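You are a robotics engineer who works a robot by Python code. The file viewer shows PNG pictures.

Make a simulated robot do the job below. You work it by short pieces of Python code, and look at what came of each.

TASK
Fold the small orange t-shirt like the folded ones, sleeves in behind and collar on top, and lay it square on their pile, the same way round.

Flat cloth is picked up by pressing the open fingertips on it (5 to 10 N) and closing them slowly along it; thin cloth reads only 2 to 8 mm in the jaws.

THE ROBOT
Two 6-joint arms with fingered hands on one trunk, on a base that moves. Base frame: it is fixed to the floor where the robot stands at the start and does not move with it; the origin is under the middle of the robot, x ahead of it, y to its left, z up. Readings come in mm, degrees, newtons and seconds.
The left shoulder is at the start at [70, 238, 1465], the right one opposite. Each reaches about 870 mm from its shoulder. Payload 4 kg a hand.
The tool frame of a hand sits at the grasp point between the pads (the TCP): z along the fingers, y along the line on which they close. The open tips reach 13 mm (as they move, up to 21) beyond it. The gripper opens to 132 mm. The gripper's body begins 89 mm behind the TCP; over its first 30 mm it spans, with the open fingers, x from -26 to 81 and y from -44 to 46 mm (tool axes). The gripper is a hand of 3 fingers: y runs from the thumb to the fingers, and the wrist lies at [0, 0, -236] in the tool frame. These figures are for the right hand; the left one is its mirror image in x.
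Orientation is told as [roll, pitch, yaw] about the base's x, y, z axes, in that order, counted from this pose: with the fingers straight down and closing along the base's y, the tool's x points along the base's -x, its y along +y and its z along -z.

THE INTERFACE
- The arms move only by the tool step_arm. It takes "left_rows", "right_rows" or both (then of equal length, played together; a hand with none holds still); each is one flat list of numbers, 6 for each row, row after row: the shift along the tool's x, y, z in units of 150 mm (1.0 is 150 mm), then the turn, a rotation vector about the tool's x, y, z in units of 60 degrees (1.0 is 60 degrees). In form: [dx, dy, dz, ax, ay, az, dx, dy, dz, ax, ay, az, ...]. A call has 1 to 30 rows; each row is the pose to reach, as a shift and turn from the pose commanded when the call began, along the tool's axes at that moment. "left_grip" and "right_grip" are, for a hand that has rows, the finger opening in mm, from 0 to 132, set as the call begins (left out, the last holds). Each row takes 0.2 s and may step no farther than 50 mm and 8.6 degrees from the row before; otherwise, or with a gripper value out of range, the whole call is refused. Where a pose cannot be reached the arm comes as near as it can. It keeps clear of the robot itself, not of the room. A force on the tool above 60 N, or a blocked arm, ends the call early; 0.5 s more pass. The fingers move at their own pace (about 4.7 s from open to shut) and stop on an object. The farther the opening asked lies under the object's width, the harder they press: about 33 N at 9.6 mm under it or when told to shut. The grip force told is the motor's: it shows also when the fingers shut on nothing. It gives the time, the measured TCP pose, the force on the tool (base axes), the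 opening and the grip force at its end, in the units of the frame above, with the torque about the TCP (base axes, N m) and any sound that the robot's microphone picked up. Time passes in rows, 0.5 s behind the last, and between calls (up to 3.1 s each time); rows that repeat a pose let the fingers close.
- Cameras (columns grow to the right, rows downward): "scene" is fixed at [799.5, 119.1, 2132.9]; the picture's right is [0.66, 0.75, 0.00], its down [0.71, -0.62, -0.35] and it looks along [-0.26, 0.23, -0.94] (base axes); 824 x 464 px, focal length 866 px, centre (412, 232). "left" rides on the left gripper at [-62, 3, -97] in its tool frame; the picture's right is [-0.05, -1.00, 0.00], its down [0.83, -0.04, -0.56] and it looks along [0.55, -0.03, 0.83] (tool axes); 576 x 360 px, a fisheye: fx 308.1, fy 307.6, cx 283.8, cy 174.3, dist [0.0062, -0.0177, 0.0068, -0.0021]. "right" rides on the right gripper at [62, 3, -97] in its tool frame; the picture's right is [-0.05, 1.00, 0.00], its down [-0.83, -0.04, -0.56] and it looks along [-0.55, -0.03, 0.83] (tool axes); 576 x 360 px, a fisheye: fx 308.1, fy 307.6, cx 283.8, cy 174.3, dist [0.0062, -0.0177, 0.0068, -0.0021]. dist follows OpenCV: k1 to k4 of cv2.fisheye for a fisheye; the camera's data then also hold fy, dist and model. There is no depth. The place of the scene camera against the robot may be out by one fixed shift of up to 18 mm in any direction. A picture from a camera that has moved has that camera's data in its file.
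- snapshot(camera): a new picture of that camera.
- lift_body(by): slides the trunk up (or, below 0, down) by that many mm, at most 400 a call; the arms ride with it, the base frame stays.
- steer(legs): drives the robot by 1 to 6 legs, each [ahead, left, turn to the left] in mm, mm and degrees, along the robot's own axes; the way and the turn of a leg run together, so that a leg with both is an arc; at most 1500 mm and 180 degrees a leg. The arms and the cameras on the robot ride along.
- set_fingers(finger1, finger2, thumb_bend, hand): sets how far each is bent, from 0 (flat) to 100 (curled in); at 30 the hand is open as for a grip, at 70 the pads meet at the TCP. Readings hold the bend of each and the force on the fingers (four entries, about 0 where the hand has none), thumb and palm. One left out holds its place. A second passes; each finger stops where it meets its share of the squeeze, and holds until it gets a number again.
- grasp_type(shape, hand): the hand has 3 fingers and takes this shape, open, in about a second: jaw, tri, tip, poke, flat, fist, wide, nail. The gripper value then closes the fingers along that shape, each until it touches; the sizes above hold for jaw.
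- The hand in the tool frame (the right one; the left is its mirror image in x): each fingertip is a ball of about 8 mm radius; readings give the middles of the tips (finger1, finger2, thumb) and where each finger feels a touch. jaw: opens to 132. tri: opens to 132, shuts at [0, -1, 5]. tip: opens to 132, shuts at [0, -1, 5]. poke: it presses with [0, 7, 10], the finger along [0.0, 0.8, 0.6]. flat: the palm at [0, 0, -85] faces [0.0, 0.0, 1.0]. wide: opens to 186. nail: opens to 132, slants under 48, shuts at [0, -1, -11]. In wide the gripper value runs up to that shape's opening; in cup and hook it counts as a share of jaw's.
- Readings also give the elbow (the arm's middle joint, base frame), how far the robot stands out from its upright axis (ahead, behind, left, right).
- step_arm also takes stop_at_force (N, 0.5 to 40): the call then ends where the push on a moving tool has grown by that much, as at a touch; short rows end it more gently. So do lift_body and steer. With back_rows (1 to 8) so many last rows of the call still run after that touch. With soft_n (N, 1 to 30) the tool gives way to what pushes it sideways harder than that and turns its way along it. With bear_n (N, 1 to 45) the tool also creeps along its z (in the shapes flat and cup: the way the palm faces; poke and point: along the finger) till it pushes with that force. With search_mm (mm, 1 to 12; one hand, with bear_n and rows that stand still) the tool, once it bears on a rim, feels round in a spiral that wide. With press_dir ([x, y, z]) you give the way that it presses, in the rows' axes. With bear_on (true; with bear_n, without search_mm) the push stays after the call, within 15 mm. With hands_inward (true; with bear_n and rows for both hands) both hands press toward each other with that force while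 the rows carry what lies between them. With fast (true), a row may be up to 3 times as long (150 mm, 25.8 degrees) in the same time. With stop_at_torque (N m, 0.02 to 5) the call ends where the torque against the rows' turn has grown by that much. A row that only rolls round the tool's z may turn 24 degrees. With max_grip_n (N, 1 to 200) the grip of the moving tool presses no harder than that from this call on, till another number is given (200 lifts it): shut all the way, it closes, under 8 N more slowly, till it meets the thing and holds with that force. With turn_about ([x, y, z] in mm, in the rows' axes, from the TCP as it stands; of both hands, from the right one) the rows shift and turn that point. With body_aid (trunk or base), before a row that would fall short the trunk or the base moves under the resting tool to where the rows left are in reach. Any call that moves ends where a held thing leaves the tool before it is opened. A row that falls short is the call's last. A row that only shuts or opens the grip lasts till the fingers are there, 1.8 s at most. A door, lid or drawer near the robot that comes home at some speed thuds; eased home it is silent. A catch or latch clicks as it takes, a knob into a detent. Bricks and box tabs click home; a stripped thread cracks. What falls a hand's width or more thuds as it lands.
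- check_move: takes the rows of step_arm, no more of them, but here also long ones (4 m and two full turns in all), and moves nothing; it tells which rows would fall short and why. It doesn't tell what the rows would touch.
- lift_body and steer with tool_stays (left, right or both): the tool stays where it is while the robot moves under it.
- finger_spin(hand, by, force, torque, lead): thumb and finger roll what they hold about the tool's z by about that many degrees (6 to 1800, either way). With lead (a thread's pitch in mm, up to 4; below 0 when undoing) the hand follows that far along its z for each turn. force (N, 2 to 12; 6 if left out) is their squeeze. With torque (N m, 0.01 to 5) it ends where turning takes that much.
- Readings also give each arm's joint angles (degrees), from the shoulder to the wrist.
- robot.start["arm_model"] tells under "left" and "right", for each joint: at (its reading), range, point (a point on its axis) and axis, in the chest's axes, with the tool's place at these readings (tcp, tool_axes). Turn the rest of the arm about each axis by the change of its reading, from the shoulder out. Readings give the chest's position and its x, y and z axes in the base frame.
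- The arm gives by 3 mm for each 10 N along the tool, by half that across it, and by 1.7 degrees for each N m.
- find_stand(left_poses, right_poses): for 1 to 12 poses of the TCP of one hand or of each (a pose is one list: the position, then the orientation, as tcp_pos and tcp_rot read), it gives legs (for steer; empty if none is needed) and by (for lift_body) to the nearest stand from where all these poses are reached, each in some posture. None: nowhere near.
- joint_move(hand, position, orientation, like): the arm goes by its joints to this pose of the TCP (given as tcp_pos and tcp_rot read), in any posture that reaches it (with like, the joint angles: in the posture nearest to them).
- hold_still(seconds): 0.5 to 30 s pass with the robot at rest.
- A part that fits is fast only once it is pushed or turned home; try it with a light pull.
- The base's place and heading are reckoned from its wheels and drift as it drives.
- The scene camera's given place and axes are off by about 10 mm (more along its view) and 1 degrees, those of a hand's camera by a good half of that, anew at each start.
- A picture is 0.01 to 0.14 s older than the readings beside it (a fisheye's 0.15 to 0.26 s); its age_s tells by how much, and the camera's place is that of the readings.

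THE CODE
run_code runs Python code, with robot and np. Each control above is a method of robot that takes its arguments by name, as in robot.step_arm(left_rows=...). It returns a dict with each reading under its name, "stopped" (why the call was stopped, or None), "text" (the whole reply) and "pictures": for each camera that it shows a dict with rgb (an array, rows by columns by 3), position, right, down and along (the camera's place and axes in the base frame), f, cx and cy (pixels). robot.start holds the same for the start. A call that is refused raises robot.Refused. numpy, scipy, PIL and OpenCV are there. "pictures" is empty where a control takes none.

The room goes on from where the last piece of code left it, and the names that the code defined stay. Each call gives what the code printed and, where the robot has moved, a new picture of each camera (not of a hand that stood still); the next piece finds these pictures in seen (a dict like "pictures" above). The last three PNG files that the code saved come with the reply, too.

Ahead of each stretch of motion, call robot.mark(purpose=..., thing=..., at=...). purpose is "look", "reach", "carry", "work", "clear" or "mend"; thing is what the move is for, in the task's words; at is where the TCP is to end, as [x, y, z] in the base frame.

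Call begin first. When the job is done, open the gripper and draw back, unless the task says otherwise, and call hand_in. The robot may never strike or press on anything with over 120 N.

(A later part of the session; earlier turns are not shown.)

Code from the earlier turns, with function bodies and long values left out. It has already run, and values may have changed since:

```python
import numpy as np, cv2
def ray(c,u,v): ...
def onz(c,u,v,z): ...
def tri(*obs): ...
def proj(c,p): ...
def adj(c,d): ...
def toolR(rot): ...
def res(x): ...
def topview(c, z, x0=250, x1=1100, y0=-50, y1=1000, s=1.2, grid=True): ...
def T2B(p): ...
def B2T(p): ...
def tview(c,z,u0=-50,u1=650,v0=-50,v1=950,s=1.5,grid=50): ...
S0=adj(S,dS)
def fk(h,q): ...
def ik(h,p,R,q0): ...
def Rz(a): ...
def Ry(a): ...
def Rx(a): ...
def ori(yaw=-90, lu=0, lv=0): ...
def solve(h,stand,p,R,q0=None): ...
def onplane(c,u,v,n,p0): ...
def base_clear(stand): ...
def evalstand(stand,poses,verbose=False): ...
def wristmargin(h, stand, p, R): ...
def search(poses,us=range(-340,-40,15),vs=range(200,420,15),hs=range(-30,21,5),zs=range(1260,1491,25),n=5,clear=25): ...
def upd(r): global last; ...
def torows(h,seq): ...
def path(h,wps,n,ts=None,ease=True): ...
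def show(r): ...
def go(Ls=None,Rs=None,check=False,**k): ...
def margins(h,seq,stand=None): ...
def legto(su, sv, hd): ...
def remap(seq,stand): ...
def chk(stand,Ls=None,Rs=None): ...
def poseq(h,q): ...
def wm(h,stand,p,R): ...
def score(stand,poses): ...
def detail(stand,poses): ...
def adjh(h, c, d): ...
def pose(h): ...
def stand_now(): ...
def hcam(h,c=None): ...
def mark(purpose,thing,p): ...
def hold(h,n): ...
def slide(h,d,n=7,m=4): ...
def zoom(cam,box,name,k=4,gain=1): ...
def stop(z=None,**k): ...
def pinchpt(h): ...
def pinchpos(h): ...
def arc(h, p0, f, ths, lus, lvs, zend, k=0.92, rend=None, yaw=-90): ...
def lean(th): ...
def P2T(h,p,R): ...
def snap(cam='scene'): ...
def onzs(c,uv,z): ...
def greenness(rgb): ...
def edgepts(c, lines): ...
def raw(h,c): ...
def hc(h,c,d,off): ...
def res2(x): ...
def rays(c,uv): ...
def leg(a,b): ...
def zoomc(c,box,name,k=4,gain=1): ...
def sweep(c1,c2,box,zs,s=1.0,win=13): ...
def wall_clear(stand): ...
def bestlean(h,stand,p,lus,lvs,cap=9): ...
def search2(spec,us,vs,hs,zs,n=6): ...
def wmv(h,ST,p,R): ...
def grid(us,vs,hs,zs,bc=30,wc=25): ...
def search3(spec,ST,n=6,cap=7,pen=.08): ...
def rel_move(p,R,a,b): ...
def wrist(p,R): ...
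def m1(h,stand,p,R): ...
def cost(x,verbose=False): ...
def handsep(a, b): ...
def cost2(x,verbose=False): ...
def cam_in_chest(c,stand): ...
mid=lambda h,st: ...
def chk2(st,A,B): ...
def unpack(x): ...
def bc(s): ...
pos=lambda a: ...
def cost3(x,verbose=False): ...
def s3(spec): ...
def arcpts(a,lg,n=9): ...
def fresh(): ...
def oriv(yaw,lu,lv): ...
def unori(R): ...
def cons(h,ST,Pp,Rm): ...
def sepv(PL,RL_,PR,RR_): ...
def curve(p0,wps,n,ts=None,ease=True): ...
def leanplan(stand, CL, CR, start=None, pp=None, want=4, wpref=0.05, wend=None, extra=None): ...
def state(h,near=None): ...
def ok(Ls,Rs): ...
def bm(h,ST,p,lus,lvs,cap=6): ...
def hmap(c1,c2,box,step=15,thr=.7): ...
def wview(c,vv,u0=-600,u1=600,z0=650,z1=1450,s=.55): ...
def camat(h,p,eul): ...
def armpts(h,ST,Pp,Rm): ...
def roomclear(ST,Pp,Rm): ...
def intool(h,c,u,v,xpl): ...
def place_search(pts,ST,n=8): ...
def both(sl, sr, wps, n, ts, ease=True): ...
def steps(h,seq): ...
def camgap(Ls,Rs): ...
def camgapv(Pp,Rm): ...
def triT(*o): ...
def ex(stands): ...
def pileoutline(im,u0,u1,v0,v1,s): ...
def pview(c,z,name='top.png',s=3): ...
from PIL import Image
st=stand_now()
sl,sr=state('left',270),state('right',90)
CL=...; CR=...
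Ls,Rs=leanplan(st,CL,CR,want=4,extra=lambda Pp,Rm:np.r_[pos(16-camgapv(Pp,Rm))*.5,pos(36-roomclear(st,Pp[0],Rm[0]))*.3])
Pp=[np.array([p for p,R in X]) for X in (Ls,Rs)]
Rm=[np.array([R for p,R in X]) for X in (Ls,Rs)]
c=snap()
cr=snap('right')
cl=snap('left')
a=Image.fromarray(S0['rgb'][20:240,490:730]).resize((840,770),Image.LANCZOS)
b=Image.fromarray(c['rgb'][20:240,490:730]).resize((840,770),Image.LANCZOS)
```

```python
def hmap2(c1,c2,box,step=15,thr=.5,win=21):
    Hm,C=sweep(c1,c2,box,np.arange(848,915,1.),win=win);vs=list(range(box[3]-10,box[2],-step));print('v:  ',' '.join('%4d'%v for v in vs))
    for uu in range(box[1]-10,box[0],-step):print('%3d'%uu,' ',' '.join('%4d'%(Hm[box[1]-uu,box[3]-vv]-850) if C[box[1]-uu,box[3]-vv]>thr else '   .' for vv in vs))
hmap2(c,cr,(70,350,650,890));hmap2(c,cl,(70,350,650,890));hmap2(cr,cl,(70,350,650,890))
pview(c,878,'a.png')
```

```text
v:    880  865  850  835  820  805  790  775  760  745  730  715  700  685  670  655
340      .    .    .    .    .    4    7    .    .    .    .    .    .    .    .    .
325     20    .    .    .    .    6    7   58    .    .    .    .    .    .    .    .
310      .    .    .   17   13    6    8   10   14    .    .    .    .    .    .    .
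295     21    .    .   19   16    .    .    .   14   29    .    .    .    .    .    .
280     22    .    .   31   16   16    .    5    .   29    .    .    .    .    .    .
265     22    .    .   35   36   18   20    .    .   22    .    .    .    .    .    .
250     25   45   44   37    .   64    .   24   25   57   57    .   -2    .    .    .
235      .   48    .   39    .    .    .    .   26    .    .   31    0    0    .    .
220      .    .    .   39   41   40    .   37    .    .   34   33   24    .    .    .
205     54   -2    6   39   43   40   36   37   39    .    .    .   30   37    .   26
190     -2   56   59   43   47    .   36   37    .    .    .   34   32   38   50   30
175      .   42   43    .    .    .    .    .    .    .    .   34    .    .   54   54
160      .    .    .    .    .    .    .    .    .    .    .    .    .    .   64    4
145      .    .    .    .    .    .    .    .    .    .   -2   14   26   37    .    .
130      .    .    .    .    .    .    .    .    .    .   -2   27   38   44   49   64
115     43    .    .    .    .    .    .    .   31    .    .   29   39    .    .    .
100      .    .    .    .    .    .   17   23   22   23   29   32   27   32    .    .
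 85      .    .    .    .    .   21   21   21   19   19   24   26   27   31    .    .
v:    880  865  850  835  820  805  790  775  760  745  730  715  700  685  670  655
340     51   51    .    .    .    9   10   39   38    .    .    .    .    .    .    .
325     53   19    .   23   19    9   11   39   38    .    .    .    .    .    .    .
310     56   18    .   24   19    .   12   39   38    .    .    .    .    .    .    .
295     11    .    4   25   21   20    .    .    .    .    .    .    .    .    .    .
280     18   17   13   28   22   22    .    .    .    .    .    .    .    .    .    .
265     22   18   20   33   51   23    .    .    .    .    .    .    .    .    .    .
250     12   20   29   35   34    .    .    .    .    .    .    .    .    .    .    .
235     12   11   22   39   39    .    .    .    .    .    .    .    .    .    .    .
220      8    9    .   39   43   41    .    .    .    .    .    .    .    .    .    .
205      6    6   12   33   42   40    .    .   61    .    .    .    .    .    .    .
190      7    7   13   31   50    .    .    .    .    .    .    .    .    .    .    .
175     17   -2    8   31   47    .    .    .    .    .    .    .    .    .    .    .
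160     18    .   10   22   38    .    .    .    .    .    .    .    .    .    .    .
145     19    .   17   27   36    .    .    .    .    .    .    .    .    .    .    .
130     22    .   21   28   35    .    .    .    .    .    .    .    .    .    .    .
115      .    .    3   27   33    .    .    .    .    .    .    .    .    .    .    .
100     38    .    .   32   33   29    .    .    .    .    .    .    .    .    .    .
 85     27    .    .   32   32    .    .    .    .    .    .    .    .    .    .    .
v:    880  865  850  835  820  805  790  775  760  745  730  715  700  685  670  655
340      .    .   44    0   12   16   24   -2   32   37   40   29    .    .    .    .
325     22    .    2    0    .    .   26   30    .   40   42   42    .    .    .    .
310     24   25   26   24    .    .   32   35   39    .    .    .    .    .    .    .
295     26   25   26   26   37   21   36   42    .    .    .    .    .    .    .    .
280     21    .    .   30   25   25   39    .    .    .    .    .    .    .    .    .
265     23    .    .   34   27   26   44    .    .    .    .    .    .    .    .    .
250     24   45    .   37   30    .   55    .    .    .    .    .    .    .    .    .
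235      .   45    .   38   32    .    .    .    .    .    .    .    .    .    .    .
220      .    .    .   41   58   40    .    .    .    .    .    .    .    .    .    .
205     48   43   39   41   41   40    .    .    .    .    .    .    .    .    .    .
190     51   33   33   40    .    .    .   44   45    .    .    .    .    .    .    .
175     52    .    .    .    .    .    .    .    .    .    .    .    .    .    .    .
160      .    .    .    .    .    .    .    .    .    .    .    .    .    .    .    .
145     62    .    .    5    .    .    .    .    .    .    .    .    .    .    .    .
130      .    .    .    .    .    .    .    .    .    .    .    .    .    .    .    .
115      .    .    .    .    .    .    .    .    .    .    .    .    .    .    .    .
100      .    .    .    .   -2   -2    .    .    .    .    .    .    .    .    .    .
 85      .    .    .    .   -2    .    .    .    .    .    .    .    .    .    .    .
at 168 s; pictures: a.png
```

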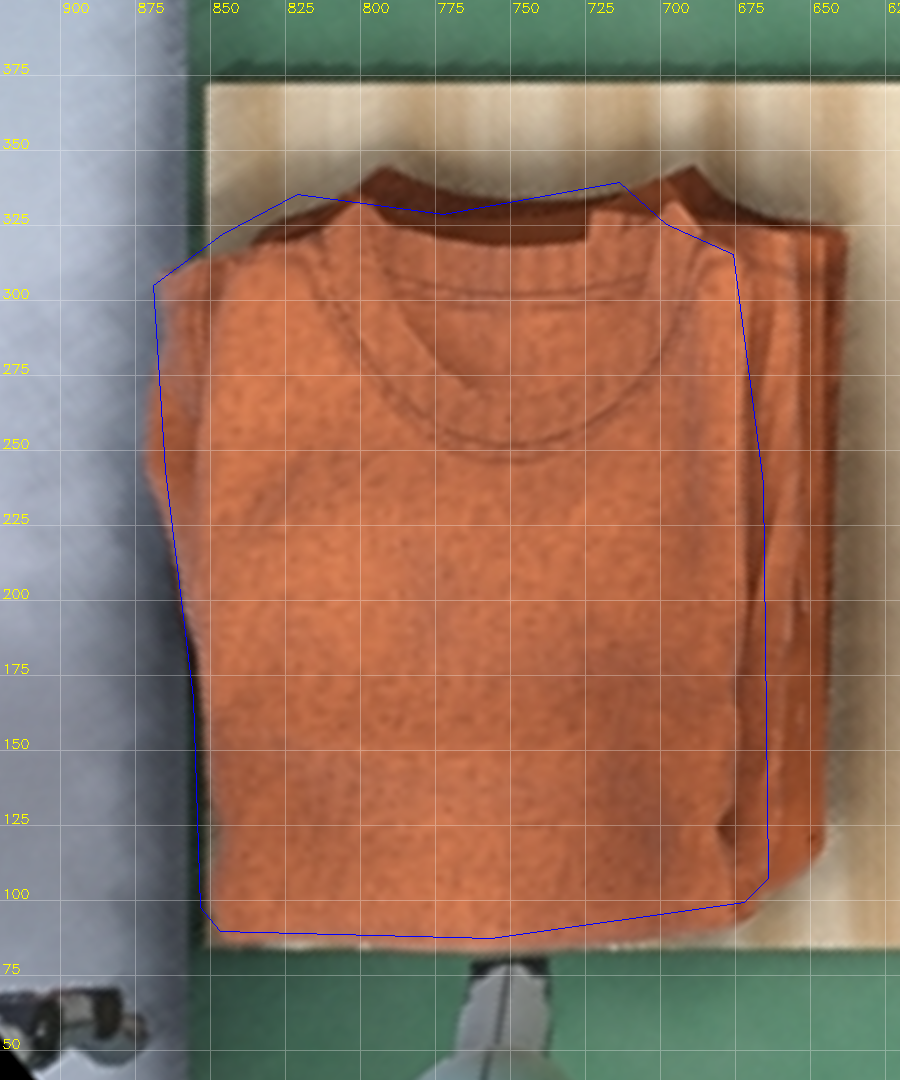

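```python
st=stand_now(); sl,sr=state('left',270),state('right',90)
CL,CR=both(sl,sr,[[35,730,1050,90,78,270,-10,-7,90,3,-24]],9,[1])
Ls,Rs=leanplan(st,CL,CR,want=4,extra=lambda Pp,Rm:np.r_[pos(30-camgapv(Pp,Rm))*.5,pos(36-roomclear(st,Pp[0],Rm[0]))*.3])
Pp=[np.array([p for p,R in X]) for X in (Ls,Rs)];Rm=[np.array([R for p,R in X]) for X in (Ls,Rs)]
cg,rc=camgapv(Pp,Rm),roomclear(st,Pp[0],Rm[0]);print(cg.round(),rc.round())
if ok(Ls,Rs) and cg.min()>25 and rc.min()>30:
    mark('clear','folded t-shirt',[35,730,1050])
    go(Ls,Rs,left_grip=100,right_grip=100)
    c=snap(); pview(c,875,'a.png')
```

```text
left margin [4, 4, 4, 4, 3, 2, 2, 2, 1] lean [[-8.0, -7.0], [-12.0, -4.0], [-22.0, -1.0]]
right margin [4, 4, 4, 4, 4, 4, 4, 4, 4] lean [[5.0, -28.0], [1.0, -38.0], [-1.0, -44.0]]
sep 80.0
[45. 51. 56. 63. 70. 76. 82. 87. 90.] [36. 36. 36. 35. 34. 32. 30. 29. 28.]
every row is in reach
at 168 s; pictures: scene
```

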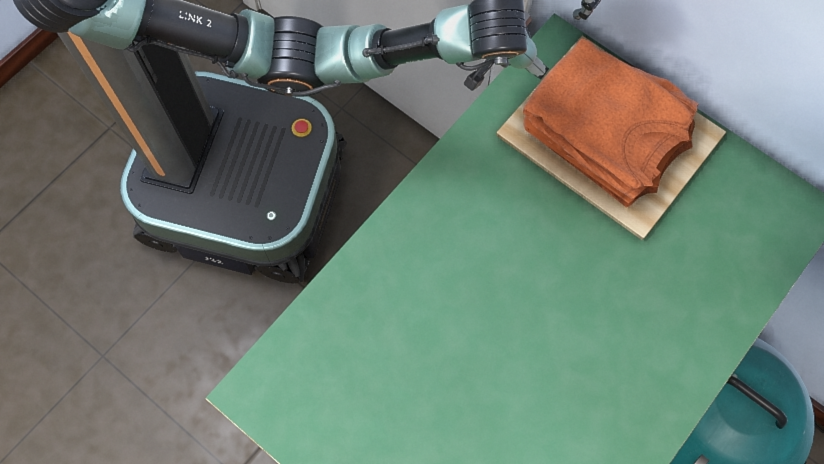

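```python
CL,CR=both(sl,sr,[[42,755,1045,90,72,270,-12,-7,90,3,-28]],9,[1])
Ls,Rs=leanplan(st,CL,CR,want=4,extra=lambda Pp,Rm:np.r_[pos(30-camgapv(Pp,Rm))*.5,pos(36-roomclear(st,Pp[0],Rm[0]))*.3])
Pp=[np.array([p for p,R in X]) for X in (Ls,Rs)];Rm=[np.array([R for p,R in X]) for X in (Ls,Rs)]
cg,rc=camgapv(Pp,Rm),roomclear(st,Pp[0],Rm[0]);print(cg.round(),rc.round())
if ok(Ls,Rs) and cg.min()>25 and rc.min()>30:
    mark('clear','folded t-shirt',[42,755,1045])
    go(Ls,Rs,left_grip=100,right_grip=100)
    c=snap(); pview(c,875,'a.png')
```

```text
left margin [4, 4, 4, 4, 4, 3, 3, 3, 2] lean [[-8.0, -7.0], [-10.0, -7.0], [-16.0, -7.0]]
right margin [4, 4, 4, 4, 4, 4, 4, 4, 4] lean [[6.0, -28.0], [2.0, -35.0], [0.0, -40.0]]
sep 78.0
[43. 46. 49. 52. 55. 58. 61. 64. 65.] [36. 36. 36. 36. 35. 34. 34. 33. 33.]
every row is in reach
t 169.7 stopped None stand [-525.5  463.3   23.9 1244.5]
left [  41.6  827.2 1049.7] [ 16.4   6.2 -88.2] F [0.2, -0.2, -0.8] w 96.7 gf 0.1 ff [0.1, 0.1, 0.0, 0.1, 0.1, 0.0] q [55.0, -17.6, 0.0, 75.1, -14.4, -113.0, -18.0]
right [  41.   680.  1048.3] [  0.6 -40.   89.7] F [0.2, 1.3, -0.6] w 99.3 gf 0.1 ff [0.0, 0.1, 0.0, 0.0, 0.0, 0.0] q [41.3, -12.1, 0.0, 93.7, 26.7, -111.4, -134.1]
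at 170 s; pictures: scene, right, left, a.png
```

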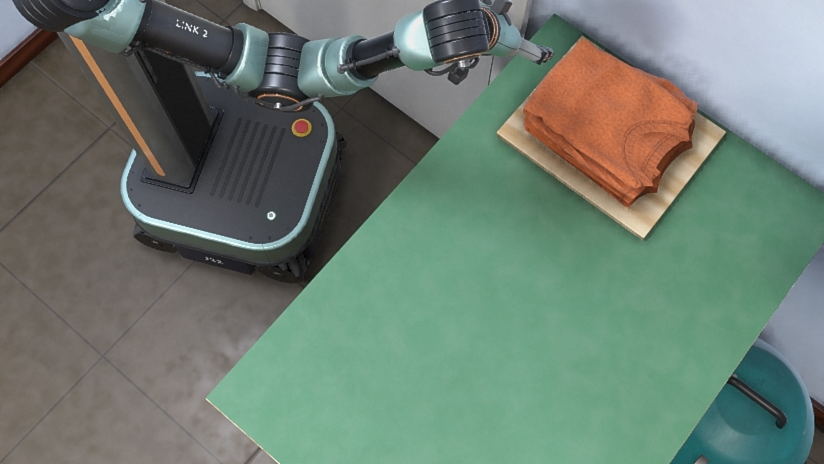

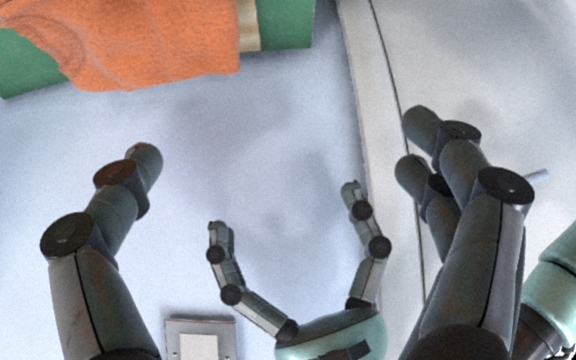

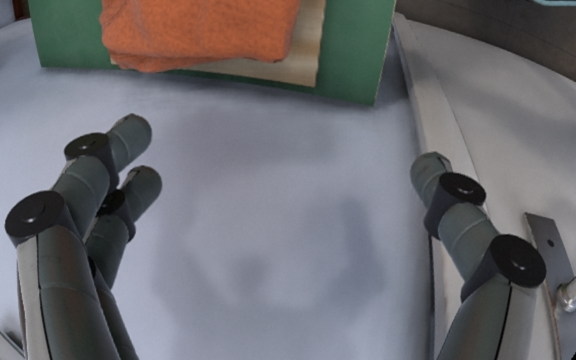

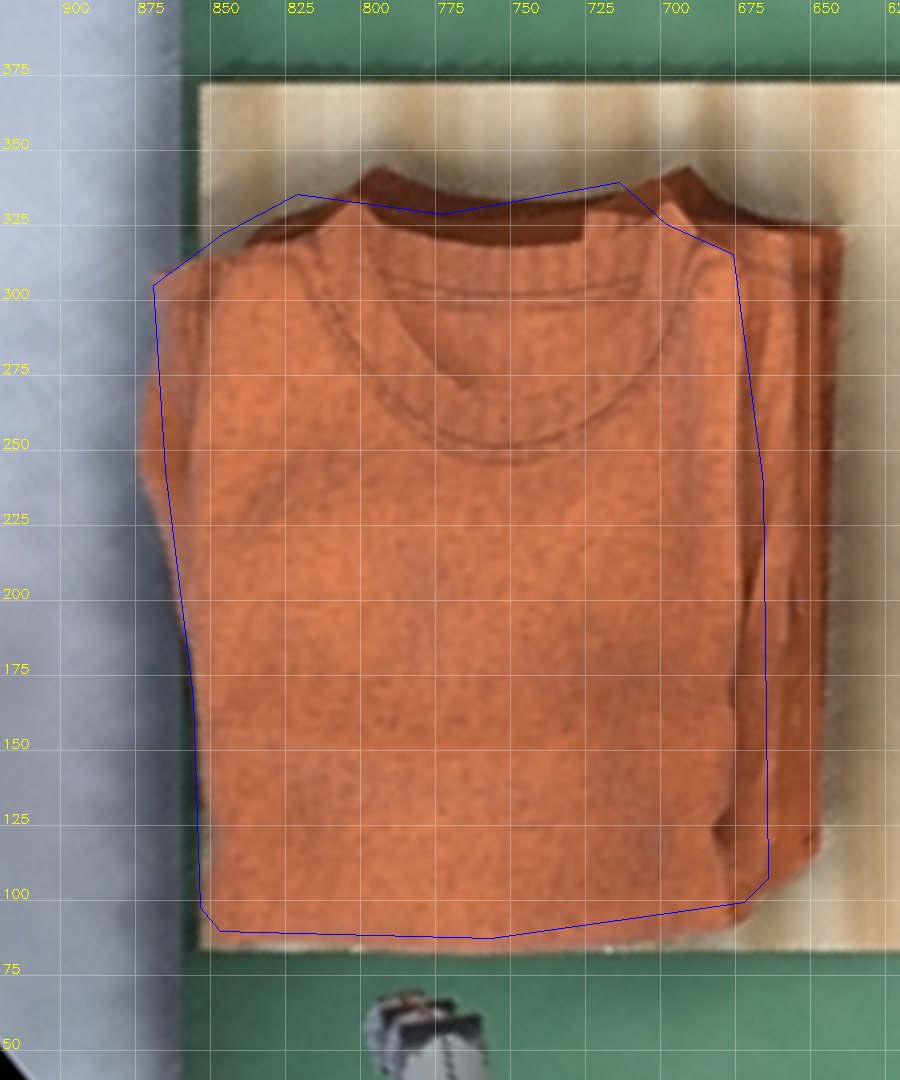

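Request:
hand_in()

```text
Handed in.
```

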